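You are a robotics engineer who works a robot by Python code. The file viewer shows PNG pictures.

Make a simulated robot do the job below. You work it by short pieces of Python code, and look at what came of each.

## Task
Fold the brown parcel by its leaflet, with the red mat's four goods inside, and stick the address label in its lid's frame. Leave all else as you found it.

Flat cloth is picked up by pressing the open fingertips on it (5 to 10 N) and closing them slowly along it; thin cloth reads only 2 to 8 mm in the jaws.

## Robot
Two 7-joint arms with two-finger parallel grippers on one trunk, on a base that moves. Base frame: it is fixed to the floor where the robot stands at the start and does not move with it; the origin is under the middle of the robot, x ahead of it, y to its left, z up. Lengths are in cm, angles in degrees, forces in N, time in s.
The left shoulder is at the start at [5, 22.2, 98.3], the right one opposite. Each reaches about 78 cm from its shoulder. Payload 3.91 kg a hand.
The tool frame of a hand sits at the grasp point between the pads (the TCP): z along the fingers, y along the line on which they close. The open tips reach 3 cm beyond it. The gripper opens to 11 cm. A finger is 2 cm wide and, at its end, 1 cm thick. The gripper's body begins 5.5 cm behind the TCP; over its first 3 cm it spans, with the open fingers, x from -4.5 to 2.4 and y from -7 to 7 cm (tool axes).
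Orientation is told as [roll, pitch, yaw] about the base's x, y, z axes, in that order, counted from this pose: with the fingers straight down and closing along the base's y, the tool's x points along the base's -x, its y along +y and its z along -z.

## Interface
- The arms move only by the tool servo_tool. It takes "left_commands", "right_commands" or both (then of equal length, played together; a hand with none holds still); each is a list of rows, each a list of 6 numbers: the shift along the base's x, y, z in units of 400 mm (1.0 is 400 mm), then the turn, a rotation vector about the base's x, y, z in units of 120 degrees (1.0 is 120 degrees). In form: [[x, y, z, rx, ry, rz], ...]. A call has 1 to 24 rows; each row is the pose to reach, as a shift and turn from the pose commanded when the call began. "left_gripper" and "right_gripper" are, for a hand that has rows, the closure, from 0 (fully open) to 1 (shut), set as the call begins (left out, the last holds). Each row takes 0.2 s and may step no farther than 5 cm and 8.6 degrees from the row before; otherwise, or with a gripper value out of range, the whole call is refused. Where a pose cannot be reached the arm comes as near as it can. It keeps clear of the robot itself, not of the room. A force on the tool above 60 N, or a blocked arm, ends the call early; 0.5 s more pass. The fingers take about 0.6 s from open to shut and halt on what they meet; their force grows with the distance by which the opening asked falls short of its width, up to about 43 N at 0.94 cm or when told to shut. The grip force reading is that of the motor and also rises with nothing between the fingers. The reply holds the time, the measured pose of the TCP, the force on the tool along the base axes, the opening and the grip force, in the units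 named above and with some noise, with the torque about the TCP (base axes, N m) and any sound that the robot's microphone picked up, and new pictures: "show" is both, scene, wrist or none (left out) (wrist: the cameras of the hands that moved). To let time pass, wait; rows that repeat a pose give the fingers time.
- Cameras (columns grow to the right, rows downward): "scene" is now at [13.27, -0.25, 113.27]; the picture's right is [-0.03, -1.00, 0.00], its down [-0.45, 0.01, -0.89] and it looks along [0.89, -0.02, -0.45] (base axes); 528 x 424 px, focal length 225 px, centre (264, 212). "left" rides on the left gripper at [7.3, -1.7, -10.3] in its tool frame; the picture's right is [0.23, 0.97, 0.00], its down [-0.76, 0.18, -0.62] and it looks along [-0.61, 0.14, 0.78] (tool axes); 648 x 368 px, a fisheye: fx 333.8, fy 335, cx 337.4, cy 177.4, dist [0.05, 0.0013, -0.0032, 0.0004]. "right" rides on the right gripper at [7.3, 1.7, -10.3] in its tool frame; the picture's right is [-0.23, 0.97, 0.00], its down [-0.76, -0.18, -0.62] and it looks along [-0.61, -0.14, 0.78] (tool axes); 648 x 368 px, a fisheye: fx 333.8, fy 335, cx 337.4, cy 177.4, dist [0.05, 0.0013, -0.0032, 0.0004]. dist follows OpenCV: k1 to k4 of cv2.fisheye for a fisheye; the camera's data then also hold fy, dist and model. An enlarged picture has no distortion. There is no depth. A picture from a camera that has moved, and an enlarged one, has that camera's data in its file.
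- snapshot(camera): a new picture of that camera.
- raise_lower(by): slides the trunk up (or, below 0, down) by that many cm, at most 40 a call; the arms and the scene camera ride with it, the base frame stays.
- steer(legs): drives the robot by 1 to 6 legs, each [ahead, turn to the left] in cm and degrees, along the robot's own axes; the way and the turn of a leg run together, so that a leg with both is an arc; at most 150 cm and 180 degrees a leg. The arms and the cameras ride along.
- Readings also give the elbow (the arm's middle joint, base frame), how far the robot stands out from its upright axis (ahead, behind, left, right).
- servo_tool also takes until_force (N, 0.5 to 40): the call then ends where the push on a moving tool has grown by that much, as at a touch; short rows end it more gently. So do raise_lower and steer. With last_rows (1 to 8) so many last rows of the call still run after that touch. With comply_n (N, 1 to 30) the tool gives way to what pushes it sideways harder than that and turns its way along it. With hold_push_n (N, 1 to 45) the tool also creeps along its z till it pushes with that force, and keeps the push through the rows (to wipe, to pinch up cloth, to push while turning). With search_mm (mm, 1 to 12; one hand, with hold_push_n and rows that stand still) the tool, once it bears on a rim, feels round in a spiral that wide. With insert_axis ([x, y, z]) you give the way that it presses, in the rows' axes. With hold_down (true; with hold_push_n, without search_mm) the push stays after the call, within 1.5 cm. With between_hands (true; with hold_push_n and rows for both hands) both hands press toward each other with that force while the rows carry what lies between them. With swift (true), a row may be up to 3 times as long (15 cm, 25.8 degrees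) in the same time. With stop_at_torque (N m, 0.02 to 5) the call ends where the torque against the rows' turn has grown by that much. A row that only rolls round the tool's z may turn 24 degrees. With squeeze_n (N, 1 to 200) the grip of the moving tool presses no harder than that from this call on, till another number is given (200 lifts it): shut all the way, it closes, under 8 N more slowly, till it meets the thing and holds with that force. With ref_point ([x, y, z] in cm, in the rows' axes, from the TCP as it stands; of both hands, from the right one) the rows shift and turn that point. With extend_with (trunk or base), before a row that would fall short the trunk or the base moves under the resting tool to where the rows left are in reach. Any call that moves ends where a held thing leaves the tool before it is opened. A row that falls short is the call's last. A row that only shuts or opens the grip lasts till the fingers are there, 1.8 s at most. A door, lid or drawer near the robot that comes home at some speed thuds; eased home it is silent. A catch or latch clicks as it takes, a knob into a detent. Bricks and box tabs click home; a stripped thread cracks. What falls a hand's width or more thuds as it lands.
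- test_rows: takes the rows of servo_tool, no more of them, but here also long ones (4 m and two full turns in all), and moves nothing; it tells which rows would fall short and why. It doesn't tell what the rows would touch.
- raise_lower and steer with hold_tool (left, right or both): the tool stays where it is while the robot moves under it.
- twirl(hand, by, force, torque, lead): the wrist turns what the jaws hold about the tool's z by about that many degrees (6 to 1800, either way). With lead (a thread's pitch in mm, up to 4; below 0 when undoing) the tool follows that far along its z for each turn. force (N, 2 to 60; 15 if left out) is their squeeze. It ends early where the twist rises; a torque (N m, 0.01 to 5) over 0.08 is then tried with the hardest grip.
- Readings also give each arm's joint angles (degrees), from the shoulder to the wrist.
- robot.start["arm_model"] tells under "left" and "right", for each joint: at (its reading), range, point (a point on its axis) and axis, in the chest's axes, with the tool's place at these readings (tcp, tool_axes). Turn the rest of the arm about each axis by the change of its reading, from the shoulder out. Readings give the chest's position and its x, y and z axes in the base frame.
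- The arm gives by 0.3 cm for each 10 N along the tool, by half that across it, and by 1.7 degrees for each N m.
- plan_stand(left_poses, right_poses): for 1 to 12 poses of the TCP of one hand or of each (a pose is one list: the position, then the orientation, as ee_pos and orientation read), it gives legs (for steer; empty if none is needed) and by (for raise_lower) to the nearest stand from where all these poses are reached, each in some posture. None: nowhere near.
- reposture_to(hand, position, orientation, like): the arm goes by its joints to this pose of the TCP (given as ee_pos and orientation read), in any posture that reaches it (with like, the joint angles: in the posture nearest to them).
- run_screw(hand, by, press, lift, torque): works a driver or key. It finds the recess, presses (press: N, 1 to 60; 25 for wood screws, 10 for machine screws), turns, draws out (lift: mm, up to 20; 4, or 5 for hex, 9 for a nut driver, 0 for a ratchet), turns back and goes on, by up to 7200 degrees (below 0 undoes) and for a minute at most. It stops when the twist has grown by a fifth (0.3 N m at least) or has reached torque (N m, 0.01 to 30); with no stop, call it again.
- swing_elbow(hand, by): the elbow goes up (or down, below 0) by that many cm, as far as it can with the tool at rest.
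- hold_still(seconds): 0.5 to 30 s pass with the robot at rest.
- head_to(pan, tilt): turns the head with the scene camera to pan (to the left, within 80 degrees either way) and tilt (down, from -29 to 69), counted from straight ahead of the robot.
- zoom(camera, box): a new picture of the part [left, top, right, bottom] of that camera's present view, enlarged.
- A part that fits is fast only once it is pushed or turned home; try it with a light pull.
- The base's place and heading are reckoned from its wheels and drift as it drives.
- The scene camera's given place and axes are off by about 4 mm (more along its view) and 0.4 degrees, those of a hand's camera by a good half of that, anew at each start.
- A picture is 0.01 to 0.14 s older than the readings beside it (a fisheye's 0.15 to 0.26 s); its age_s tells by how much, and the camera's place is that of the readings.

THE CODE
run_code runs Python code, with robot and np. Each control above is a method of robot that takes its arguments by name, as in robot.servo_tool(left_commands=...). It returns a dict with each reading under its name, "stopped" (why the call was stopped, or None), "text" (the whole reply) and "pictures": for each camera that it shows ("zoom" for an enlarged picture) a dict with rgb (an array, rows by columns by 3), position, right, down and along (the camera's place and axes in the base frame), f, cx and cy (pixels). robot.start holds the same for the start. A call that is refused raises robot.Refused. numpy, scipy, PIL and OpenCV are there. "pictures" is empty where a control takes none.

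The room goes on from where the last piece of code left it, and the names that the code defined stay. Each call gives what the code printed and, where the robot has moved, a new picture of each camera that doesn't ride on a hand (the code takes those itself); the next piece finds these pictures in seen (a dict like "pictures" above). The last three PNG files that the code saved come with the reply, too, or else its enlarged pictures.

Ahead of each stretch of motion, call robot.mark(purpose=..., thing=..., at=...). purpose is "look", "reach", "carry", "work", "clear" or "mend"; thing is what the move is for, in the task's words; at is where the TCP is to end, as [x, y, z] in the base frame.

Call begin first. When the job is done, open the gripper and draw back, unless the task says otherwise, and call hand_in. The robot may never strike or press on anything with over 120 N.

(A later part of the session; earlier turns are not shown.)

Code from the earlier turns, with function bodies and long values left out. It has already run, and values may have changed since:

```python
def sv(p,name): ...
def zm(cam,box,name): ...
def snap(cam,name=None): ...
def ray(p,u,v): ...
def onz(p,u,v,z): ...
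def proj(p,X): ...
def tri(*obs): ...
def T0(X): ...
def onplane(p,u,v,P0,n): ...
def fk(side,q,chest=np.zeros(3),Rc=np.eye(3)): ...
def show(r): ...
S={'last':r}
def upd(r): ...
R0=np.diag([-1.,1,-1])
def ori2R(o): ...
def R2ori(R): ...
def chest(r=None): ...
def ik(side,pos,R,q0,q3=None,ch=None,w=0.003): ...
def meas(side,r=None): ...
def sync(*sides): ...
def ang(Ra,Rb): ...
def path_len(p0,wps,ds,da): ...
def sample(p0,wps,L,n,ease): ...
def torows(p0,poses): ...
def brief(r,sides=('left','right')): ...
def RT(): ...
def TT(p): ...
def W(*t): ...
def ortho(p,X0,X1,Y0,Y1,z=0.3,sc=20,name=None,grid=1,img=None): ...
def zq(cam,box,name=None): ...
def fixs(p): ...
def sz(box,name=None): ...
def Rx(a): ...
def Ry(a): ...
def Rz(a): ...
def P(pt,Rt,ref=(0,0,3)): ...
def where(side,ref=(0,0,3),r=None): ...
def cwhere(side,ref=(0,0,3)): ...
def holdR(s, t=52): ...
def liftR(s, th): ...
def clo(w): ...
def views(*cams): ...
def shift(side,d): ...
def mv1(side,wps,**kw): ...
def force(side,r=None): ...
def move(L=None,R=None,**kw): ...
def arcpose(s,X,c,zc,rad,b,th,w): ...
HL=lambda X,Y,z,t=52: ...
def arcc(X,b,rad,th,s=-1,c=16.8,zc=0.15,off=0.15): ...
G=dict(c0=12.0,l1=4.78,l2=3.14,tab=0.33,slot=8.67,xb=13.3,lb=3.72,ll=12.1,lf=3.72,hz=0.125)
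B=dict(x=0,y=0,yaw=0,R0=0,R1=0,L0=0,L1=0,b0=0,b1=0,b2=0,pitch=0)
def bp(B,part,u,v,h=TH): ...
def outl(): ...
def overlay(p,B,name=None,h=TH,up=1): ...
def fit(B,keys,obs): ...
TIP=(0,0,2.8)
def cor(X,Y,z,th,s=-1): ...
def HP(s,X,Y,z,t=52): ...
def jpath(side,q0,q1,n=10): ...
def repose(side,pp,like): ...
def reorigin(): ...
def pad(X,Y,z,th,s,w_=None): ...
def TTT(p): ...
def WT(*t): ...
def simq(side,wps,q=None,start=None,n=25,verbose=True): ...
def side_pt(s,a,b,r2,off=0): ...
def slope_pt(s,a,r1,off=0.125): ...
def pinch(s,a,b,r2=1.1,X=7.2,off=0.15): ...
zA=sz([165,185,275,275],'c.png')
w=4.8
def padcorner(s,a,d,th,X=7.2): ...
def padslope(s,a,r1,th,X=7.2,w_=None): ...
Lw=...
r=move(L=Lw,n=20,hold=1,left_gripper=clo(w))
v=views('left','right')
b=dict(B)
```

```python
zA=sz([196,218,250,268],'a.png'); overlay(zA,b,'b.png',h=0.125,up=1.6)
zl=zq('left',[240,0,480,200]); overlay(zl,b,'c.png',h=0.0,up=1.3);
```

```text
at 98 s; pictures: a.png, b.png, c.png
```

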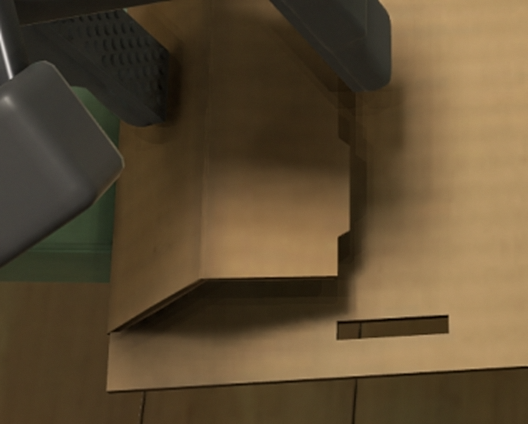

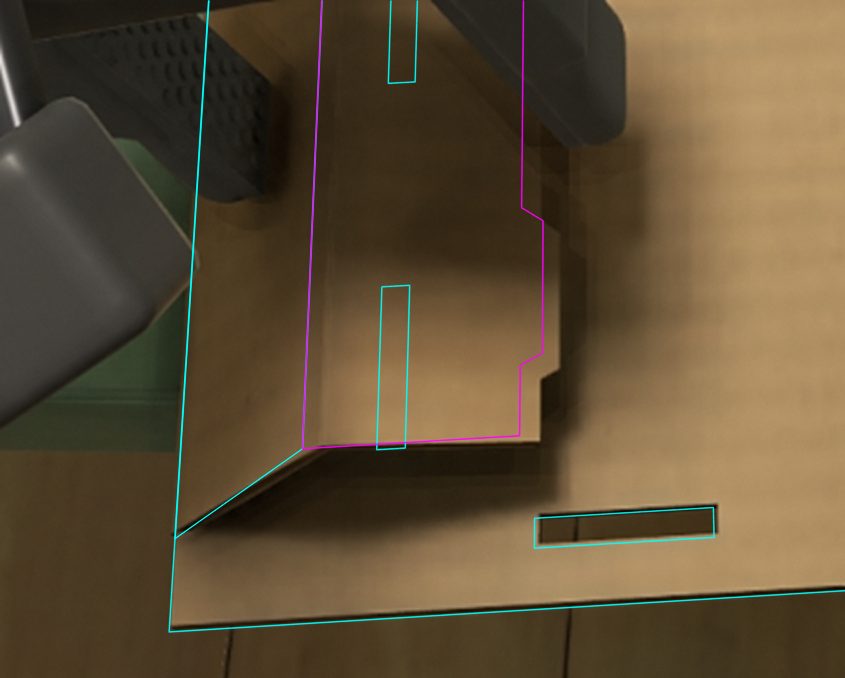

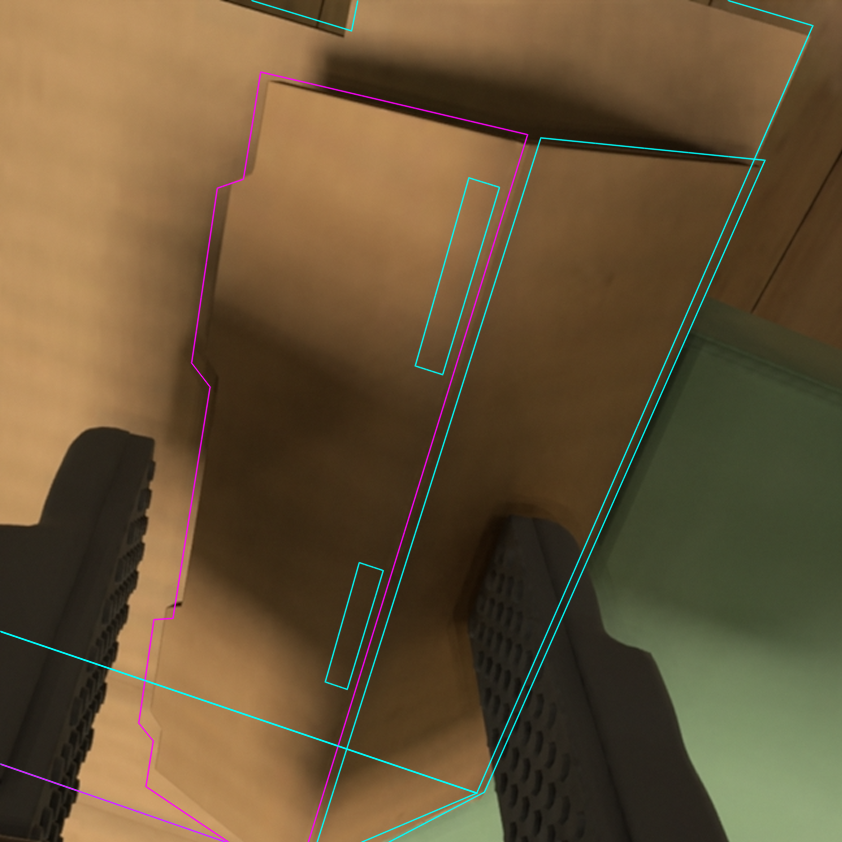

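```python
def straddle(s,a,b,r1,r2,X=7.2):
    o=slope_pt(s,a,r1,0.15); i=side_pt(s,a,b,r2,0.15); d=(i-o)*np.array([-s,1])
    w_=float(np.linalg.norm(d)); th=float(np.degrees(np.arctan2(d[1],d[0])))
    return pad(X,o[0],o[1],th,s,w_),w_,th
for a_,b_ in [(127,75),(127,90),(127,105),(127,118),(127,135.5),(135,135.5)]:
    print(a_,b_,np.round(straddle(1,a_,b_,2.8,2.3)[1:],2),side_pt(1,a_,b_,3.47).round(2))
st=[straddle(1,126,b_,2.8,2.3) for b_ in (75,90,105,116)]
Lw=[x[0] for x in st]
r=move(L=Lw,n=8,ease=False,hold=2,left_gripper=clo(st[-1][1]),squeeze_n=12)
print(force('right'),TTT(r['left_elbow']))
b.update(L0=126,L1=116)
zA=sz([196,218,250,268],'a.png'); overlay(zA,b,'b.png',h=0.125,up=1.6)
zl=zq('left',[220,0,460,200]); overlay(zl,b,'c.png',h=0.0,up=1.3);
```

```text
127 75 [ 3.58 12.38] [5.91 2.64]
127 90 [3.25 4.  ] [6.35 1.85]
127 105 [ 2.85 -4.6 ] [6.99 1.21]
127 118 [  2.48 -12.36] [7.66 0.8 ]
127 135.5 [  1.92 -23.62] [8.67 0.5 ]
135 135.5 [  1.92 -31.62] [8.65 0.04]
t 100.2 stopped: None
  left T [7.23 8.81 5.03] ori [10.2, -0.5, -6.3] F [2.  0.7 2.8] M [0.0, 0.0, 0.01] w 2.55 g 1.1 elb [11. 31. 36.] q [  91.   22. -118.  120. -102.   76.  -76.]
  >> left joints allow a turn about the tool's z of: [90.0, -260.0]
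[-0.83  0.21 20.1 ] [ 4.64 28.92 36.09]
at 100 s; pictures: scene, a.png, b.png, c.png
```

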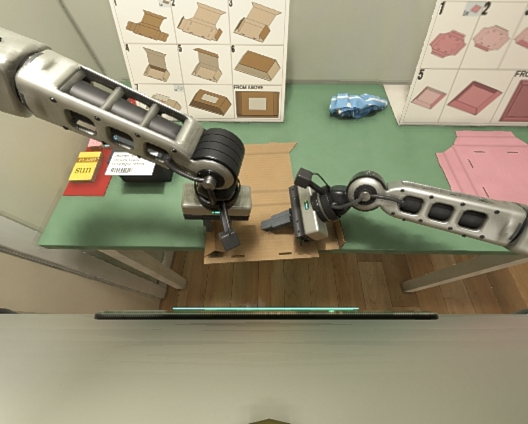

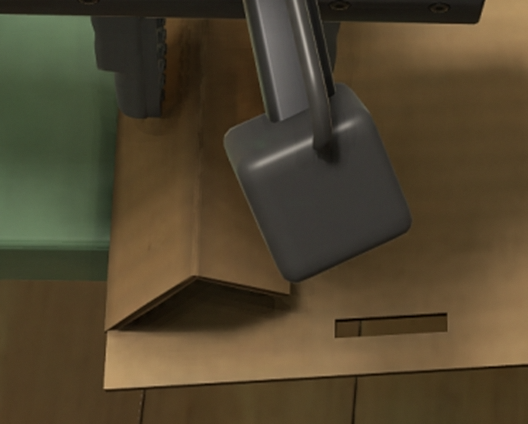

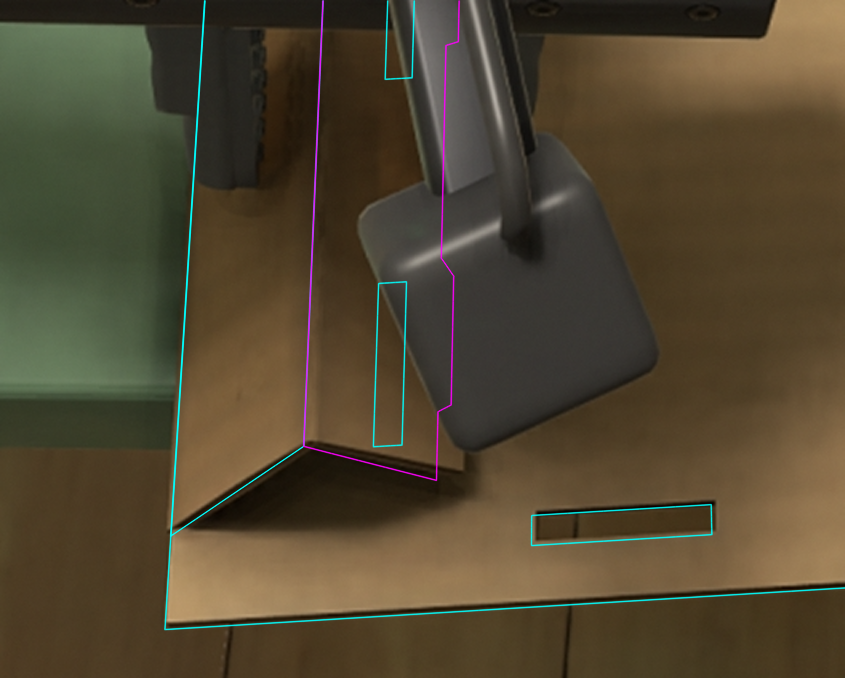

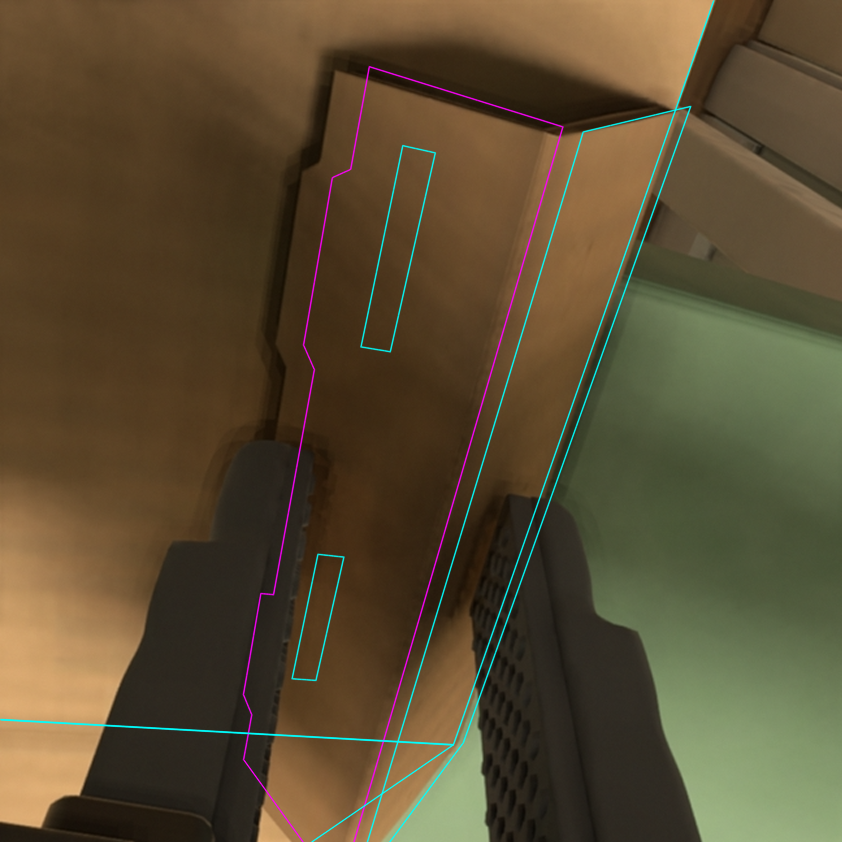

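```python
for h in (0,0.125):
    bb=dict(b)
    fit(bb,['x','y'],[(zA,('base',12,0),(104,389)),(zA,('base',6.4,0.97),(335.5,337)),(zA,('base',3.6,0.97),(447,331))])
    fit(bb,['L0','L1'],[(zA,('L0',1.47,G['l1'],h),(197,276)),(zA,('L1',1.75,G['l2'],h),(290,294))])
    bb=dict(b)
    fit(bb,['x','L0','L1'],[(zl,('L0',1.47,G['l1'],h),(560/1.3,132/1.3)),(zl,('L1',1.75,G['l2'],h),(335/1.3,71/1.3)),(zl,('L1',5.2,3.47,h),(277/1.3,345/1.3))])
    print(side_pt(1,bb['L0'],bb['L1'],3.47))
print(where('left',(0,1.275,2.75)),where('left',(0,-1.275,2.75)),cwhere('left',(0,1.275,2.75)),cwhere('left',(0,-1.275,2.75)))
```

```text
{'x': 0.05, 'y': -0.08} res 0.03
{'L0': 128.28, 'L1': 111.39} res 0.07
{'x': 0.09, 'L0': 128.68, 'L1': 109.68} res 0.04
[7.19 0.9 ]
{'x': 0.05, 'y': -0.08} res 0.03
{'L0': 127.01, 'L1': 108.33} res 0.03
{'x': 0.07, 'L0': 127.38, 'L1': 106.67} res 0.06
[7.06 1.11]
[ 7.25 10.55  2.55] [7.25 8.04 2.1 ] [ 7.2  10.48  2.48] [7.2  7.97 2.03]
at 100 s; pictures: none, as the robot has not moved
```

```python
st=[straddle(1,a_,b_,r1,2.3) for a_,b_,r1 in ((126.5,123,2.75),(127,130,2.7),(128,136,2.65))]
print([np.round(x[1:],2) for x in st])
r=move(L=[x[0] for x in st],n=4,ease=False,hold=3,left_gripper=clo(st[-1][1]-0.05),squeeze_n=12)
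print(force('right'))
b.update(L0=128,L1=136)
zA=sz([196,218,250,268],'a.png'); 
zl=zq('left',[220,0,460,200]); overlay(zl,b,'c.png',h=0.125,up=1.3); pr=snap('right','b.png')
```

```text
[array([  2.34, -13.82]), array([  2.13, -17.37]), array([  1.94, -20.65])]
t 102.0 stopped: None
  left T [7.19 8.66 4.66] ori [20.7, -0.2, -6.2] F [ 0.1 -1.2  5.4] M [0.04, 0.01, 0.0] w 1.98 g 2.1 elb [13. 27. 36.] q [  90.   14. -119.  114.  -97.   84.  -75.]
  >> left joints allow a turn about the tool's z of: [90.0, -250.0]
[-0.3  -0.03 19.4 ]
at 102 s; pictures: scene, a.png, c.png, b.png
```

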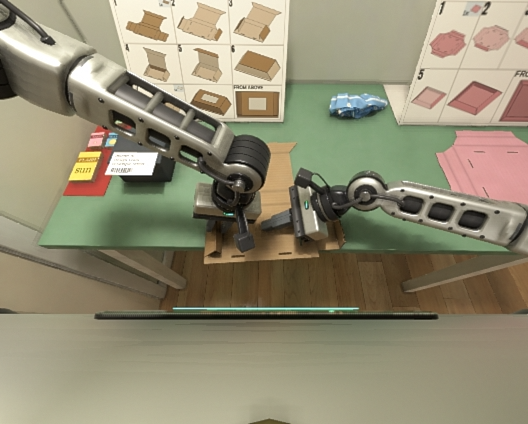

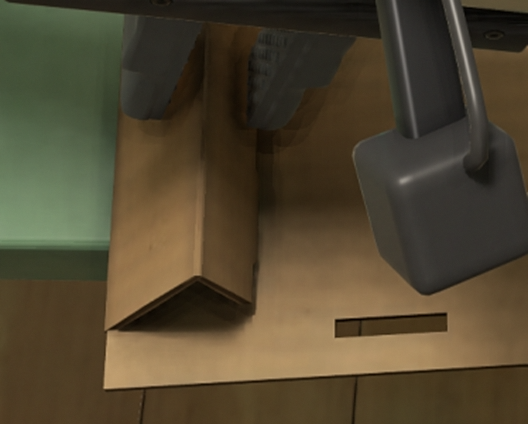

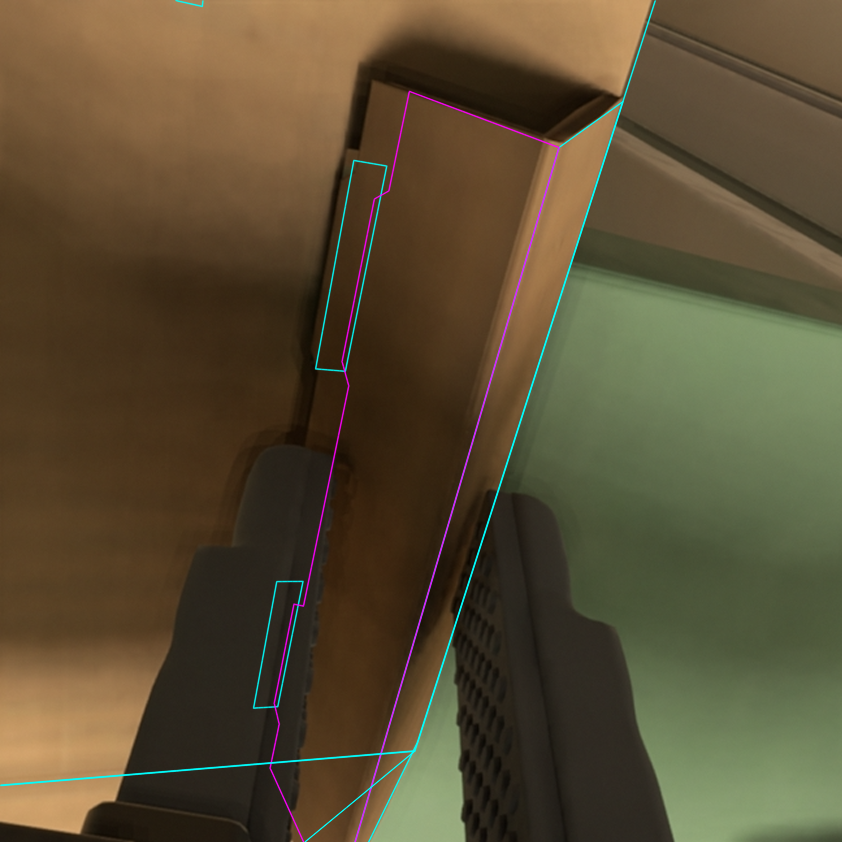

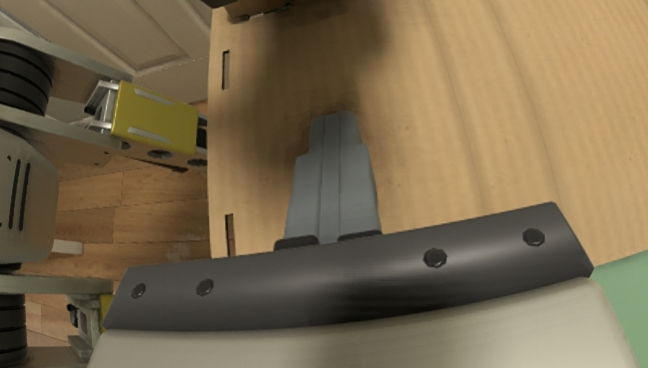

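```python
o=slope_pt(1,128,2.65,0.15)
r=move(L=pad(7.2,o[0]+0.03,o[1]-0.02,-21,1,1.5),n=2,ease=False,hold=3,left_gripper=clo(1.5),squeeze_n=14)
zA=sz([196,218,250,268],'a.png'); 
zl=zq('left',[220,0,460,200]); overlay(zl,b,'c.png',h=0.125,up=1.3)
```

```text
t 103.1 stopped: None
  left T [7.28 8.97 4.68] ori [21.1, 0.2, -6.2] F [-1.9  0.1  4.5] M [0.07, 0.04, 0.0] w 1.51 g 3.3 elb [12. 27. 36.] q [  90.   15. -119.  114.  -97.   84.  -76.]
  >> left joints allow a turn about the tool's z of: [90.0, -250.0]
at 103 s; pictures: scene, a.png, c.png
```

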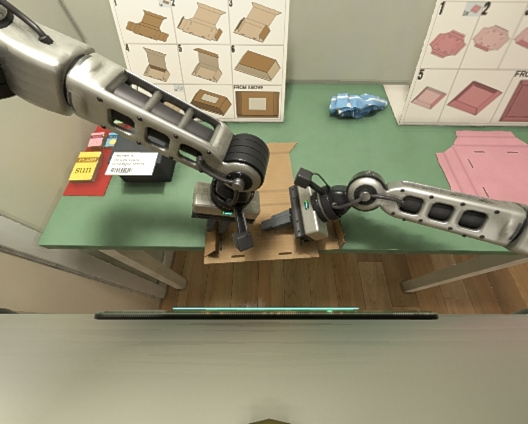

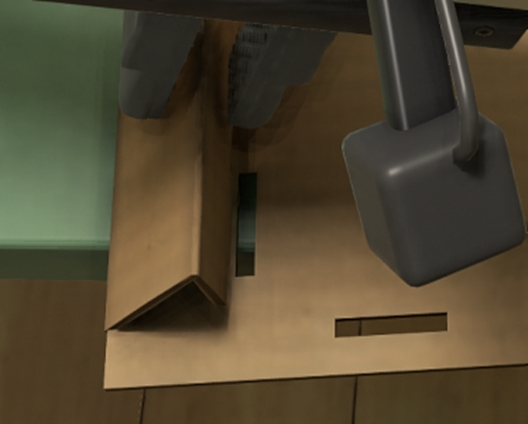

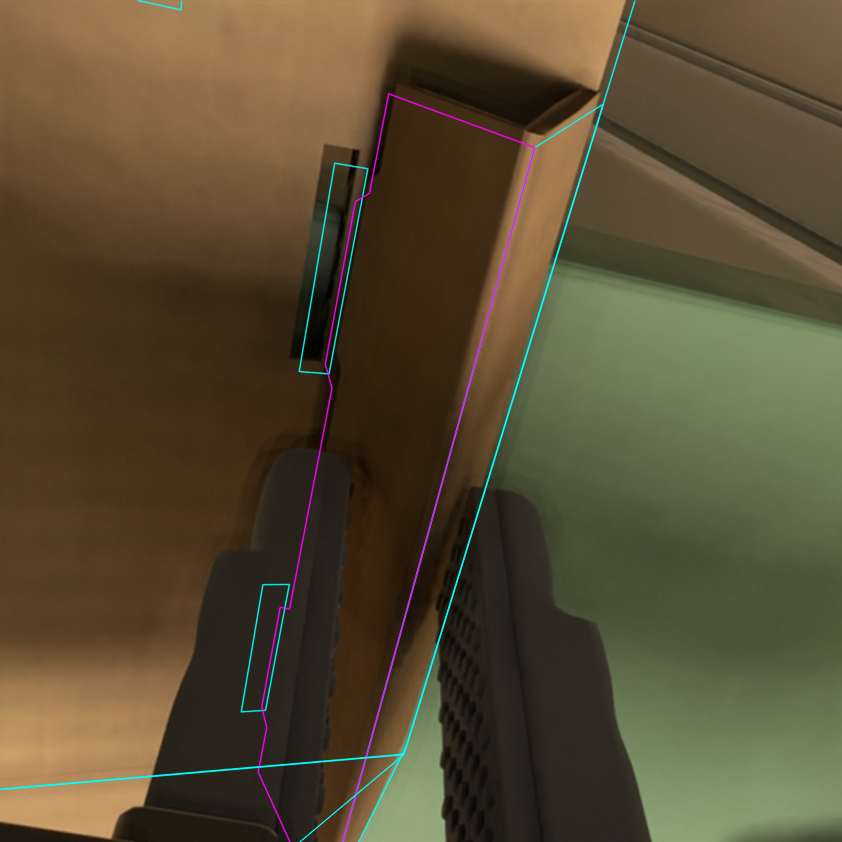

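```python
r=move(L=[shift('left',(0,-0.34,0.12)),shift('left',(0,-0.37,-0.35))],n=5,ease=False,hold=2)
zA=sz([196,218,250,268],'a.png'); 
zl=zq('left',[220,0,460,200],'c.png')
```

```text
t 104.6 stopped: None
  left T [7.2  8.63 4.56] ori [21.7, 0.2, -6.2] F [ 0.1  4.7 11.4] M [0.35, -0.02, 0.01] w 1.58 g 4.9 elb [13. 27. 35.] q [  90.   14. -119.  113.  -97.   84.  -76.]
  >> left joints allow a turn about the tool's z of: [90.0, -250.0]
at 105 s; pictures: scene, a.png, c.png
```

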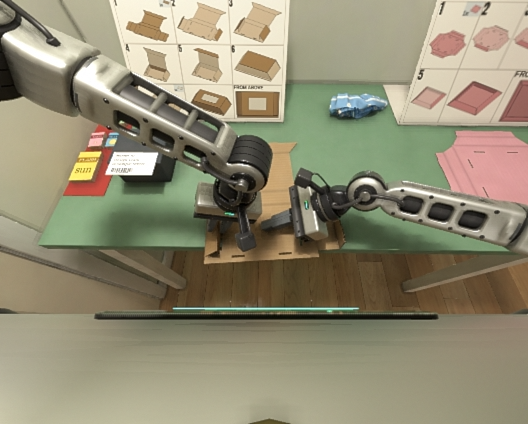

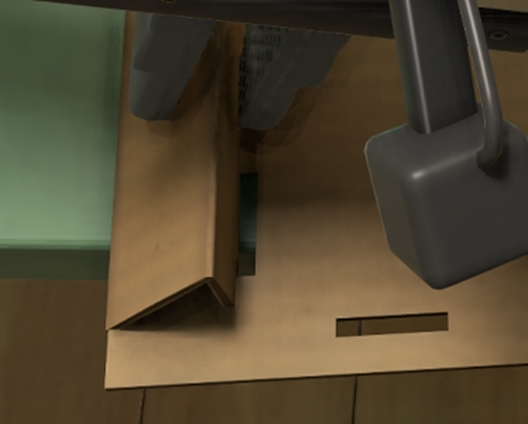

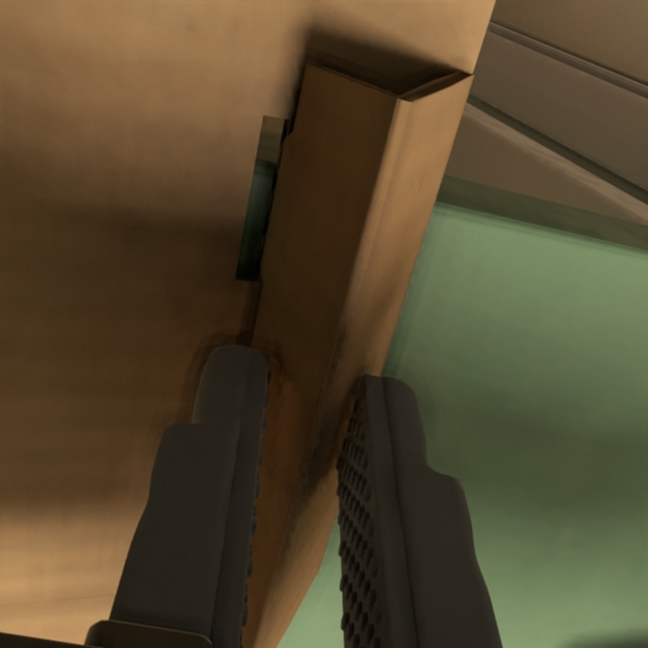

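```python
r=move(L=[shift('left',(0,0.03,0.5))],n=4,ease=False,hold=2)
zA=sz([196,218,250,268],'a.png'); 
zl=zq('left',[220,0,460,200],'c.png')
```

```text
t 105.9 stopped: None
  left T [7.21 8.72 4.6 ] ori [21.5, 0.1, -6.2] F [-1.4  4.  -1.3] M [0.09, 0.02, 0.04] w 1.58 g 4.7 elb [12. 27. 36.] q [  90.   14. -119.  114.  -97.   84.  -76.]
  >> left joints allow a turn about the tool's z of: [90.0, -250.0]
at 106 s; pictures: scene, a.png, c.png
```

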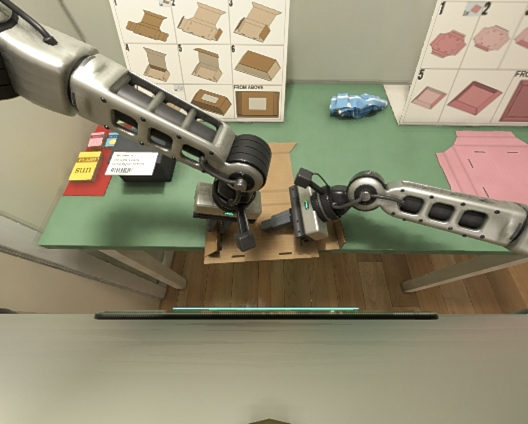

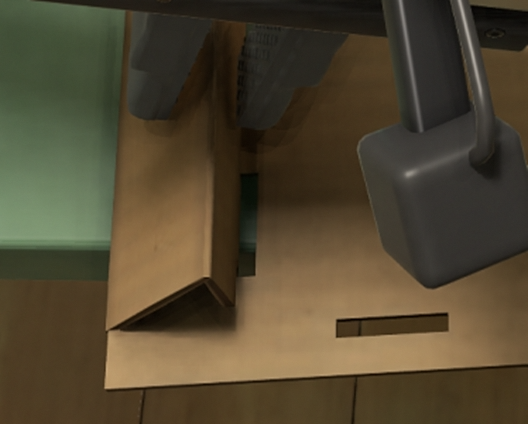

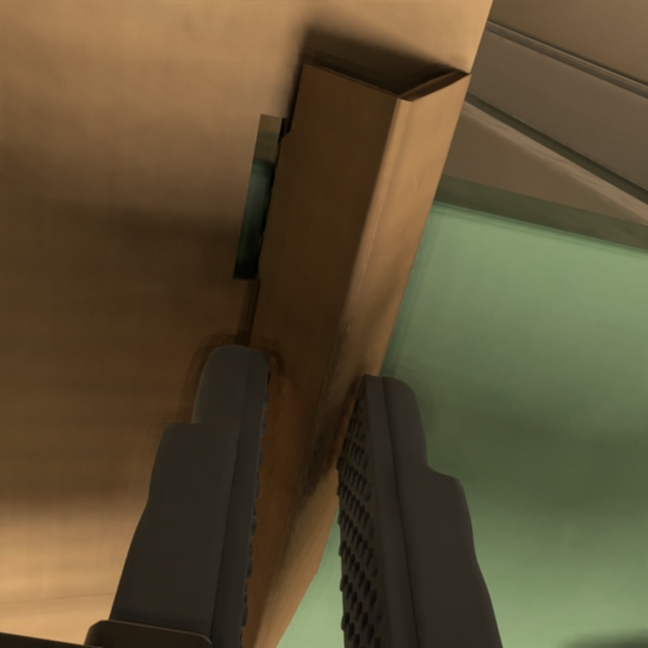

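```python
r=move(L=[shift('left',(0,-0.05,0.0))],n=1,ease=False,hold=2,left_gripper=clo(1.82))
zA=sz([196,218,250,268],'a.png'); 
zl=zq('left',[220,0,460,200],'c.png')
```

```text
t 107.1 stopped: None
  left T [7.31 8.67 4.66] ori [21.1, 0.1, -6.1] F [1.1 3.8 0.4] M [0.06, -0.02, -0.03] w 1.94 g 4.2 elb [12. 27. 36.] q [  90.   14. -119.  114.  -97.   84.  -75.]
  >> left joints allow a turn about the tool's z of: [90.0, -250.0]
at 107 s; pictures: scene, a.png, c.png
```

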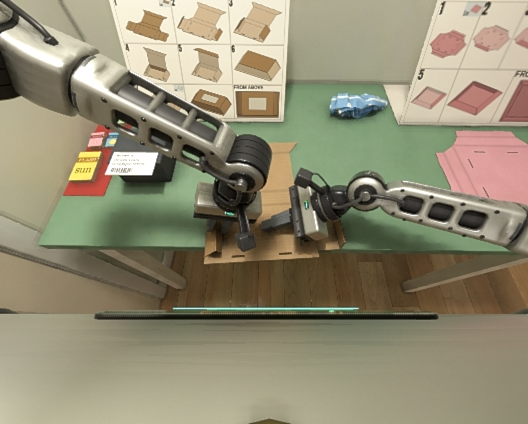

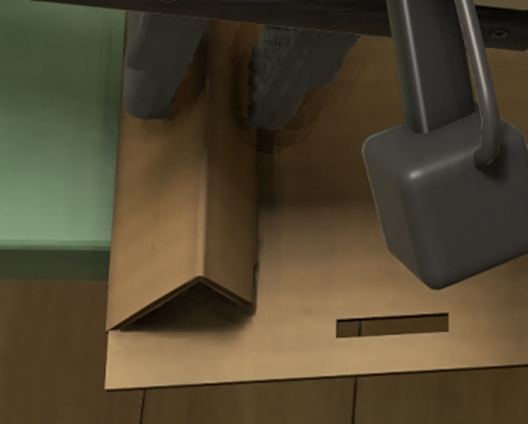

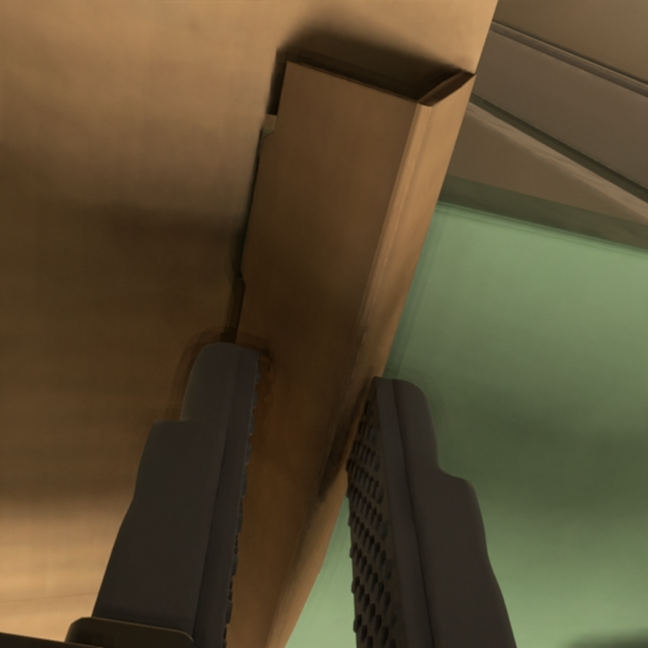

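```python
r=move(L=[shift('left',(0,0.05,-0.7))],n=5,ease=False,hold=2)
zA=sz([196,218,250,268],'a.png'); 
zl=zq('left',[220,0,460,200],'c.png')
```

```text
t 108.6 stopped: None
  left T [7.14 8.41 4.47] ori [21.4, 0.0, -6.2] F [ 0.3  0.6 14.7] M [0.21, -0.03, 0.03] w 1.94 g 4.4 elb [13. 27. 36.] q [  90.   14. -119.  113.  -97.   84.  -76.]
  >> left joints allow a turn about the tool's z of: [90.0, -250.0]
at 109 s; pictures: scene, a.png, c.png
```

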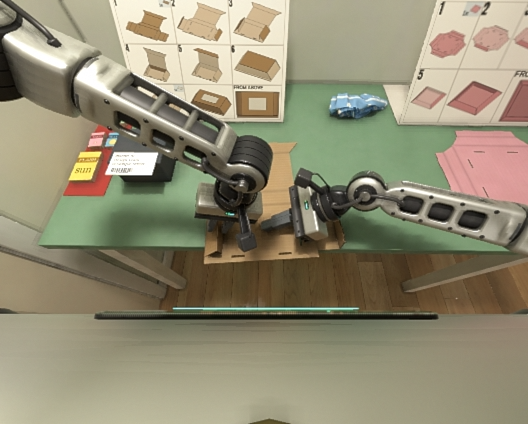

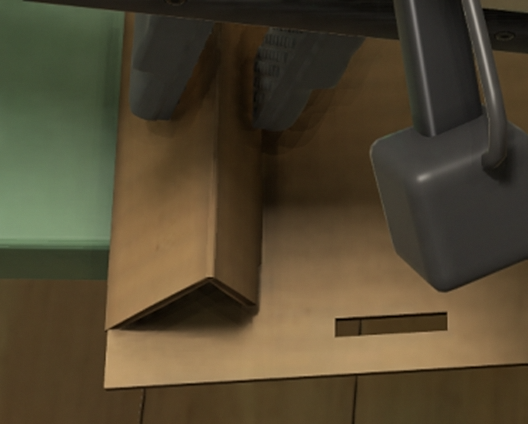

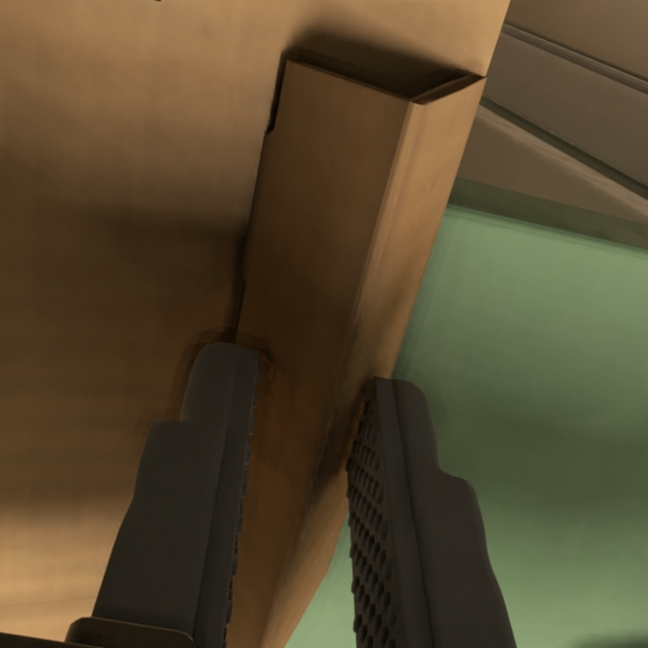

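```python
r=move(L=[shift('left',(0,0.15,0.25))],n=3,ease=False,hold=2,left_gripper=clo(1.52),squeeze_n=16)
zA=sz([196,218,250,268],'a.png'); 
zl=zq('left',[220,0,460,200],'c.png')
```

```text
t 110.0 stopped: None
  left T [7.2  8.51 4.48] ori [21.3, -0.1, -6.4] F [-1.2 -1.3  6.6] M [0.15, 0.05, 0.02] w 1.67 g 5.1 elb [13. 27. 36.] q [  90.   14. -119.  113.  -97.   84.  -75.]
  >> left joints allow a turn about the tool's z of: [90.0, -250.0]
  >> heard: click, click
at 110 s; pictures: scene, a.png, c.png
```

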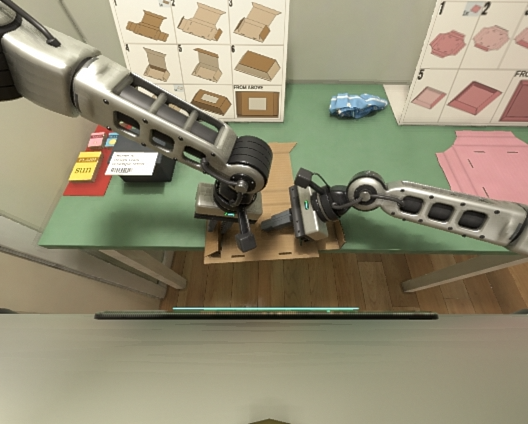

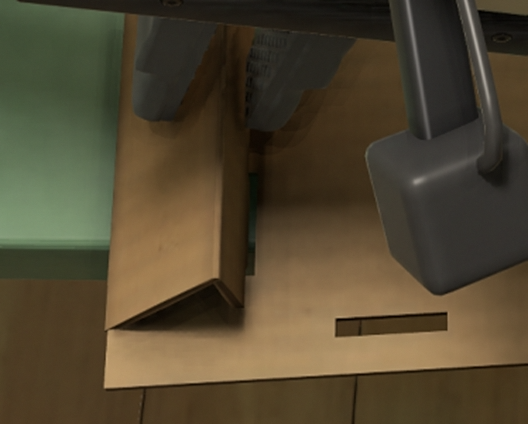

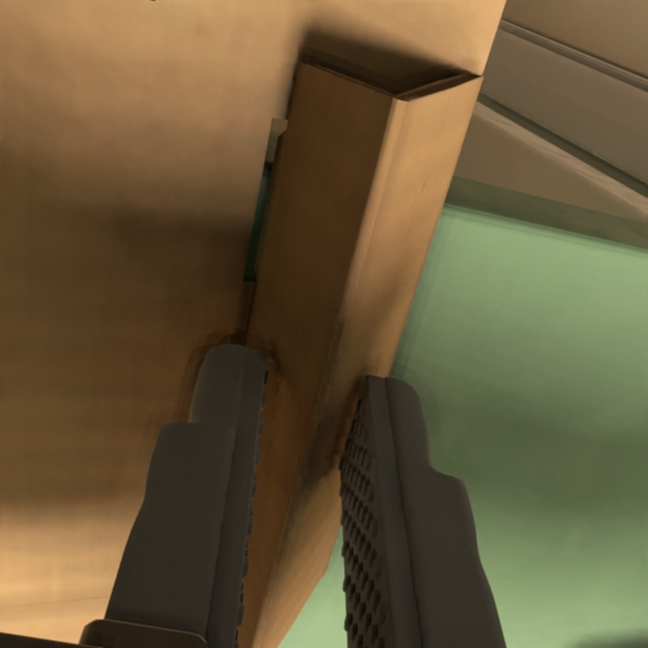

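```python
r=move(L=[shift('left',(0,-0.05,-0.3))],n=2,ease=False,hold=1)
robot.mark(purpose='clear',thing='left side wall',at=P((7.2,8.2,5.5),liftR(1,0),TIP)[0].tolist())
r=move(L=[shift('left',(0,0,0.6))],n=2,left_gripper=clo(3.0),squeeze_n=200,quiet=True)
r=move(L=[P((7.2,8.6,4.6),liftR(1,-10),TIP),P((7.2,6.5,5.5),liftR(1,5),TIP)],n=5)
B.update(L0=135.5,L1=135.5)
zA=sz([190,200,355,280]); overlay(zA,B,'a.png',up=1.7); v=views('left') if False else None
zl=zq('left',[220,0,560,220],'c.png')
```

```text
t 110.7 stopped: None
  left T [7.2  8.5  4.47] ori [21.4, -0.2, -6.3] F [-1.5  0.  15.3] M [0.25, 0.04, 0.02] w 1.67 g 5.2 elb [13. 27. 36.] q [  90.   14. -119.  113.  -97.   84.  -75.]
  >> left joints allow a turn about the tool's z of: [90.0, -260.0]
t 112.9 stopped: None
  left T [7.21 6.66 8.28] ori [-4.8, -0.2, -6.4] F [-0.1 -0.9 -0.3] M [0.02, -0.01, -0.01] w 2.95 g 0.0 elb [10. 36. 36.] q [  91.   32. -112.  126. -104.   68.  -80.]
  >> left joints allow a turn about the tool's z of: [90.0, -260.0]
at 113 s; pictures: scene, a.png, c.png
```

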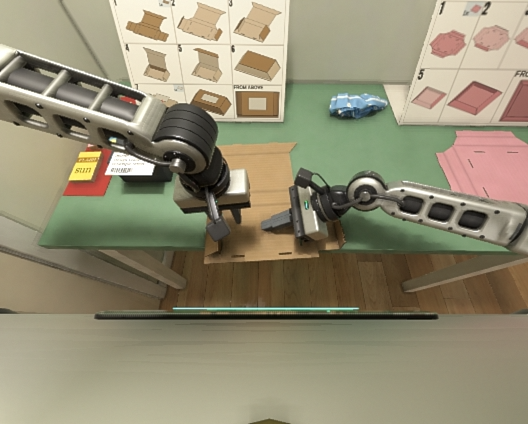

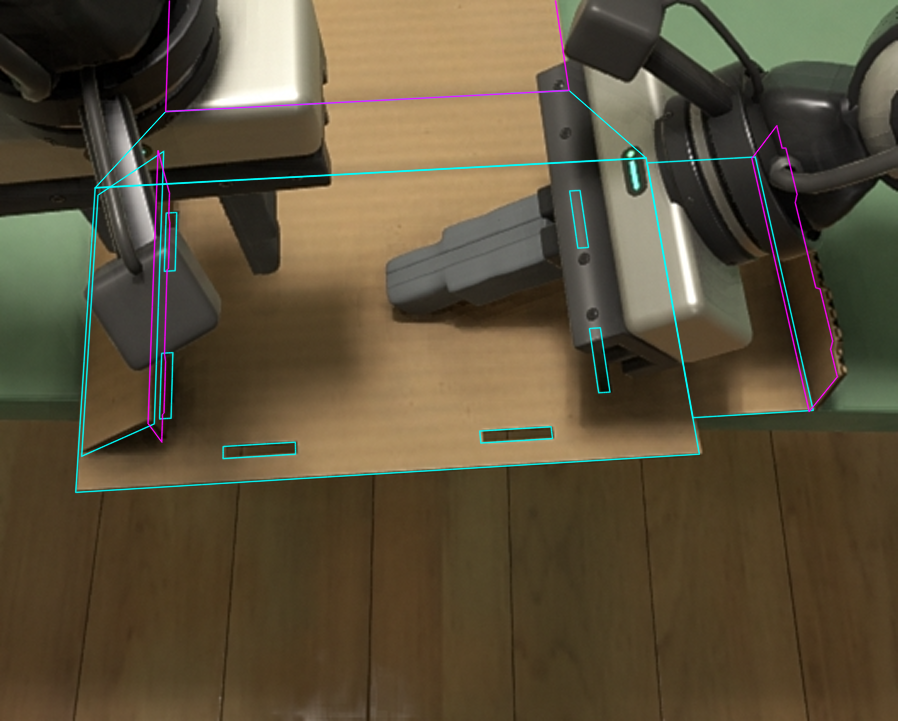

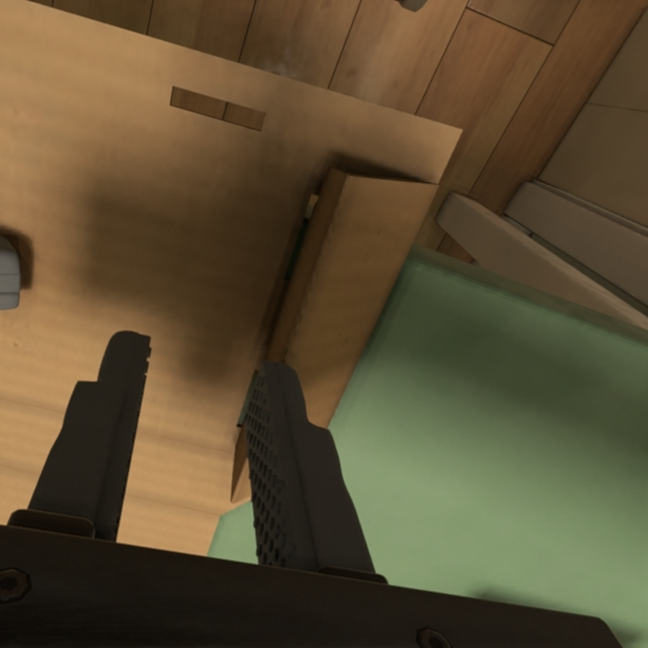

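```python
HV=lambda X,Y,z,th=24: P((X,Y,z),liftR(1,th),TIP)
Lw=[HV(7.2,5.0,3.5,15),HV(7.2,4.0,1.4),HV(7.2,4.0,1.2)]
Rw=[HP(1,7.2,-1,1.5),HP(1,7.2,-5,4.5,45),P((7.2,-13,6.5),Rx(18)@Rz(-35)@R0,TIP),pinch(-1,0,84,5.2),pinch(-1,0,84,4.2),pinch(-1,0,84,1.1)]
simq('left',Lw);simq('right',Rw)
robot.mark(purpose='reach',thing='right end panel, to lift the right side flap',at=Rw[-1][0].tolist())
r=move(L=Lw,R=Rw[:4],left_gripper=1,right_gripper=clo(2.6))
print(TTT(r['left_elbow']))
r=move(L=HV(7.2,4.1,-0.45),R=Rw[4:],n=4,hold=1)
print(where('left',TIP),where('right',TIP))
pr=snap('right'); overlay(pr,B,'c.png',up=1.5);
```

```text
left q [  80.   41. -114.  125. -117.   46.  -85.] elbow(T) [-0. 37. 32.] outermost [-0. 37. 32.] min z 31.6 handle 14.4 err 0.0 0.0
right q [  62.   54.  -88.  125. -114.   77. -112.] elbow(T) [ -7. -48.  28.] outermost [ -7. -49.  29.] min z 20.5 handle 91.1 err 0.0 0.0
t 117.9 stopped: None
  left T [7.18 5.13 3.83] ori [-23.9, -0.1, -6.5] F [ 0.4 -0.4  0.4] M [-0.01, 0.0, 0.01] w 0.0 g 33.7 elb [ 7. 40. 32.] q [  80.   41. -114.  125. -117.   47.  -85.]
  right T [  7.29 -17.62   8.11] ori [5.9, 0.3, -6.4] F [ 0.2 -0.4  0.3] M [-0.01, 0.01, 0.01] w 2.62 g 0.0 elb [ -5. -46.  29.] q [  66.   56.  -85.  129. -107.   81. -111.]
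  >> left joints allow a turn about the tool's z of: [120.0, -310.0]
  >> right joints allow a turn about the tool's z of: [300.0, -60.0]
[ 0.1  36.96 31.92]
t 119.0 stopped: None
  left T [7.18 5.13 3.  ] ori [-24.2, -0.4, -6.7] F [-0.9  1.5 18.9] M [-0.03, 0.03, 0.01] w 0.0 g 32.9 elb [ 7. 40. 31.] q [  79.   41. -114.  124. -119.   46.  -85.]
  right T [  7.19 -17.2    4.04] ori [5.9, 0.2, -6.4] F [ 0.5  0.1 -0.3] M [0.01, -0.01, -0.03] w 2.62 g 0.0 elb [ -4. -45.  27.] q [  62.   54.  -88.  125. -114.   77. -111.]
  >> left joints allow a turn about the tool's z of: [120.0, -320.0]
  >> right joints allow a turn about the tool's z of: [310.0, -60.0]
[7.2  3.98 0.45] [  7.18 -16.91   1.25]
at 119 s; pictures: scene, c.png
```

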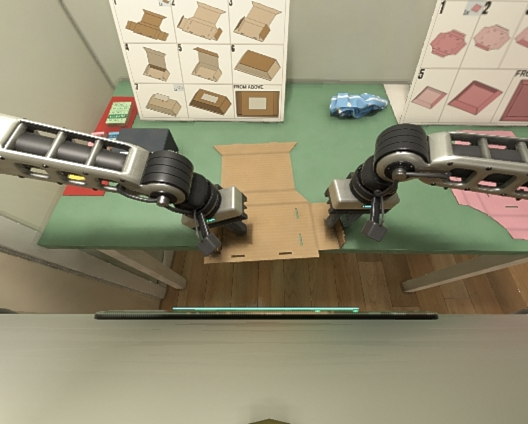

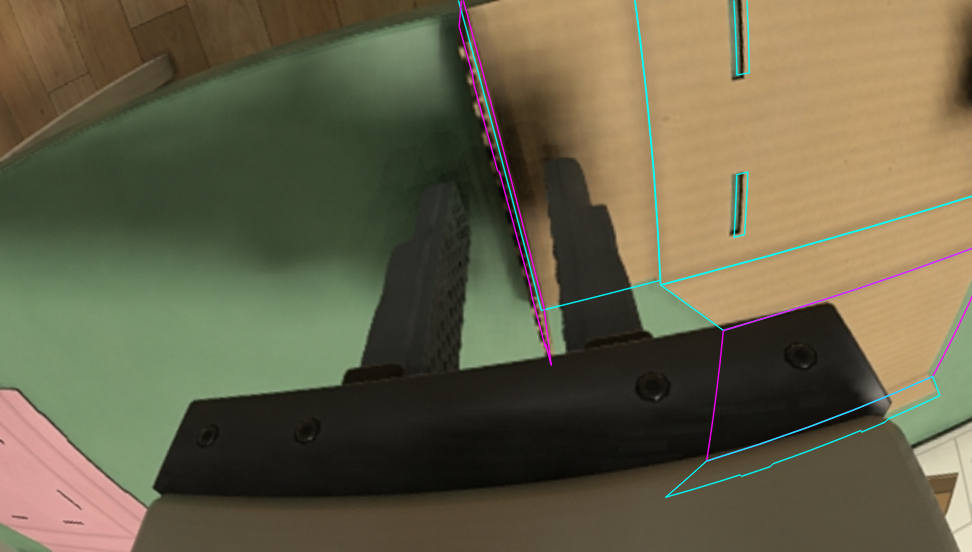

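```python
robot.mark(purpose='work',thing='fold the right side wall (step 3)',at=padslope(-1,127,2.9,14)[0].tolist())
r=move(R=pinch(-1,0,85,off=0.08),n=1,hold=1,right_gripper=1,squeeze_n=25)
r=move(R=[pinch(-1,a_,85-a_*15/50,off=0.08) for a_ in (10,20,30,40,50)],n=9,hold=0)
print(force('left'))
w=4.8
r=move(R=[pad(7.2,-17.0,5.6,-20,-1),pad(7.2,-17.3,2.6,0,-1),pad(7.2,-17.15,1.2,4,-1)],n=6,right_gripper=clo(w),squeeze_n=200)
b=dict(B); b.update(R0=20,R1=75)
pr=snap('right'); overlay(pr,b,'c.png',up=1.5); zA=sz([285,185,365,265]); overlay(zA,b,'a.png');
```

```text
t 120.8 stopped: None
  right T [  7.37 -17.05   4.08] ori [4.9, 0.0, -6.1] F [-1.9 -0.5 -0.2] M [-0.05, 0.04, 0.07] w 0.17 g 26.9 elb [ -4. -45.  27.] q [  62.   53.  -88.  125. -114.   78. -110.]
  >> right joints allow a turn about the tool's z of: [310.0, -60.0]
t 123.1 stopped: None
  right T [  7.47 -13.18   7.22] ori [-29.5, 0.0, -6.0] F [-0.5  1.5 -5.9] M [0.14, -0.1, 0.13] w 0.17 g 26.6 elb [  7. -32.  31.] q [  79.   21. -105.  115. -106.  107.  -86.]
  >> right joints allow a turn about the tool's z of: [260.0, -80.0]
[ 0.92  2.62 20.7 ]
t 123.8 stopped: stopped in row 2 (left hand): the force on the tool passed its limit at 84 N (the readings are from after the stop); the commanded pose is now the measured one
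  right T [  7.42 -13.2    7.25] ori [-29.5, 0.0, -6.3] F [-0.7  0.2  0.2] M [0.01, 0.01, -0.02] w 4.75 g 0.1 elb [  7. -32.  31.] q [  79.   21. -105.  115. -106.  107.  -86.]
  >> right joints allow a turn about the tool's z of: [260.0, -80.0]
  >> stops so far: 1, the hardest at 84 N
  >> stopped in row 2 (left hand): the force on the tool passed its limit at 84 N (the readings are from after the stop); the commanded pose is now the measured one
at 124 s; hardest force stop 84 N; pictures: scene, c.png, a.png
```

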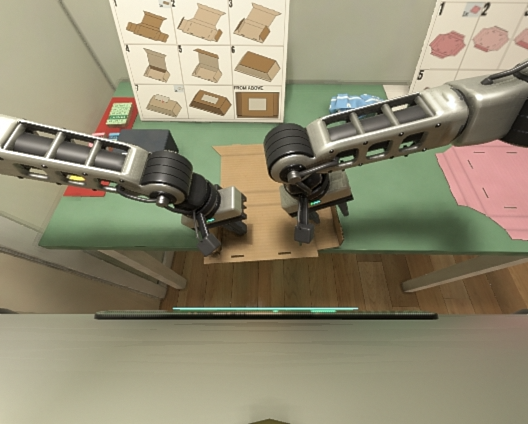

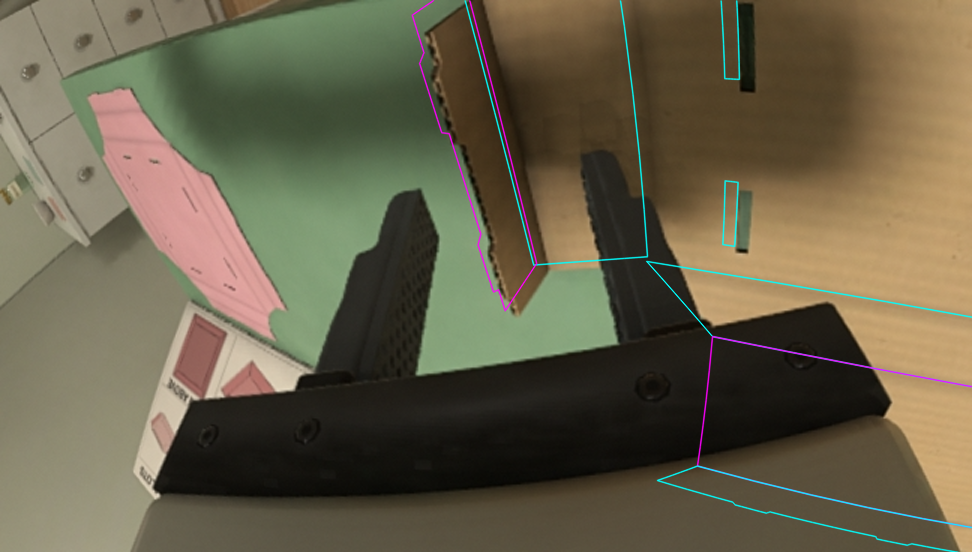

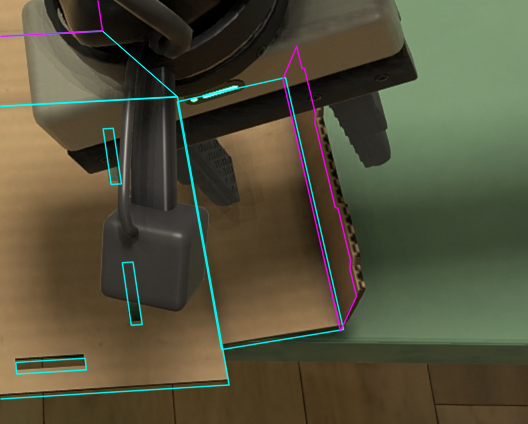

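```python
sync(); brief(S['last']); print(where('left',TIP))
zA=sz([190,135,365,280]); overlay(zA,b,'a.png',up=1.9); pl=snap('left'); overlay(pl,b,'b.png',up=1.5)
zB=sz([195,190,350,275],'c.png')
```

```text
t 123.8 stopped: stopped in row 2 (left hand): the force on the tool passed its limit at 84 N (the readings are from after the stop); the commanded pose is now the measured one
  left T [7.17 4.98 3.23] ori [-24.8, -0.5, -6.6] F [-1.2 -2.7 10.1] M [-0.03, 0.03, 0.03] w 1.32 g 0.0 elb [ 7. 40. 31.] q [  79.   41. -114.  124. -119.   45.  -85.]
  right T [  7.42 -13.2    7.25] ori [-29.5, 0.0, -6.3] F [-0.7  0.2  0.2] M [0.01, 0.01, -0.02] w 4.75 g 0.1 elb [  7. -32.  31.] q [  79.   21. -105.  115. -106.  107.  -86.]
  >> right joints allow a turn about the tool's z of: [260.0, -80.0]
  >> stops so far: 1, the hardest at 84 N
  >> stopped in row 2 (left hand): the force on the tool passed its limit at 84 N (the readings are from after the stop); the commanded pose is now the measured one
[7.19 3.8  0.69]
at 124 s; pictures: a.png, b.png, c.png
```

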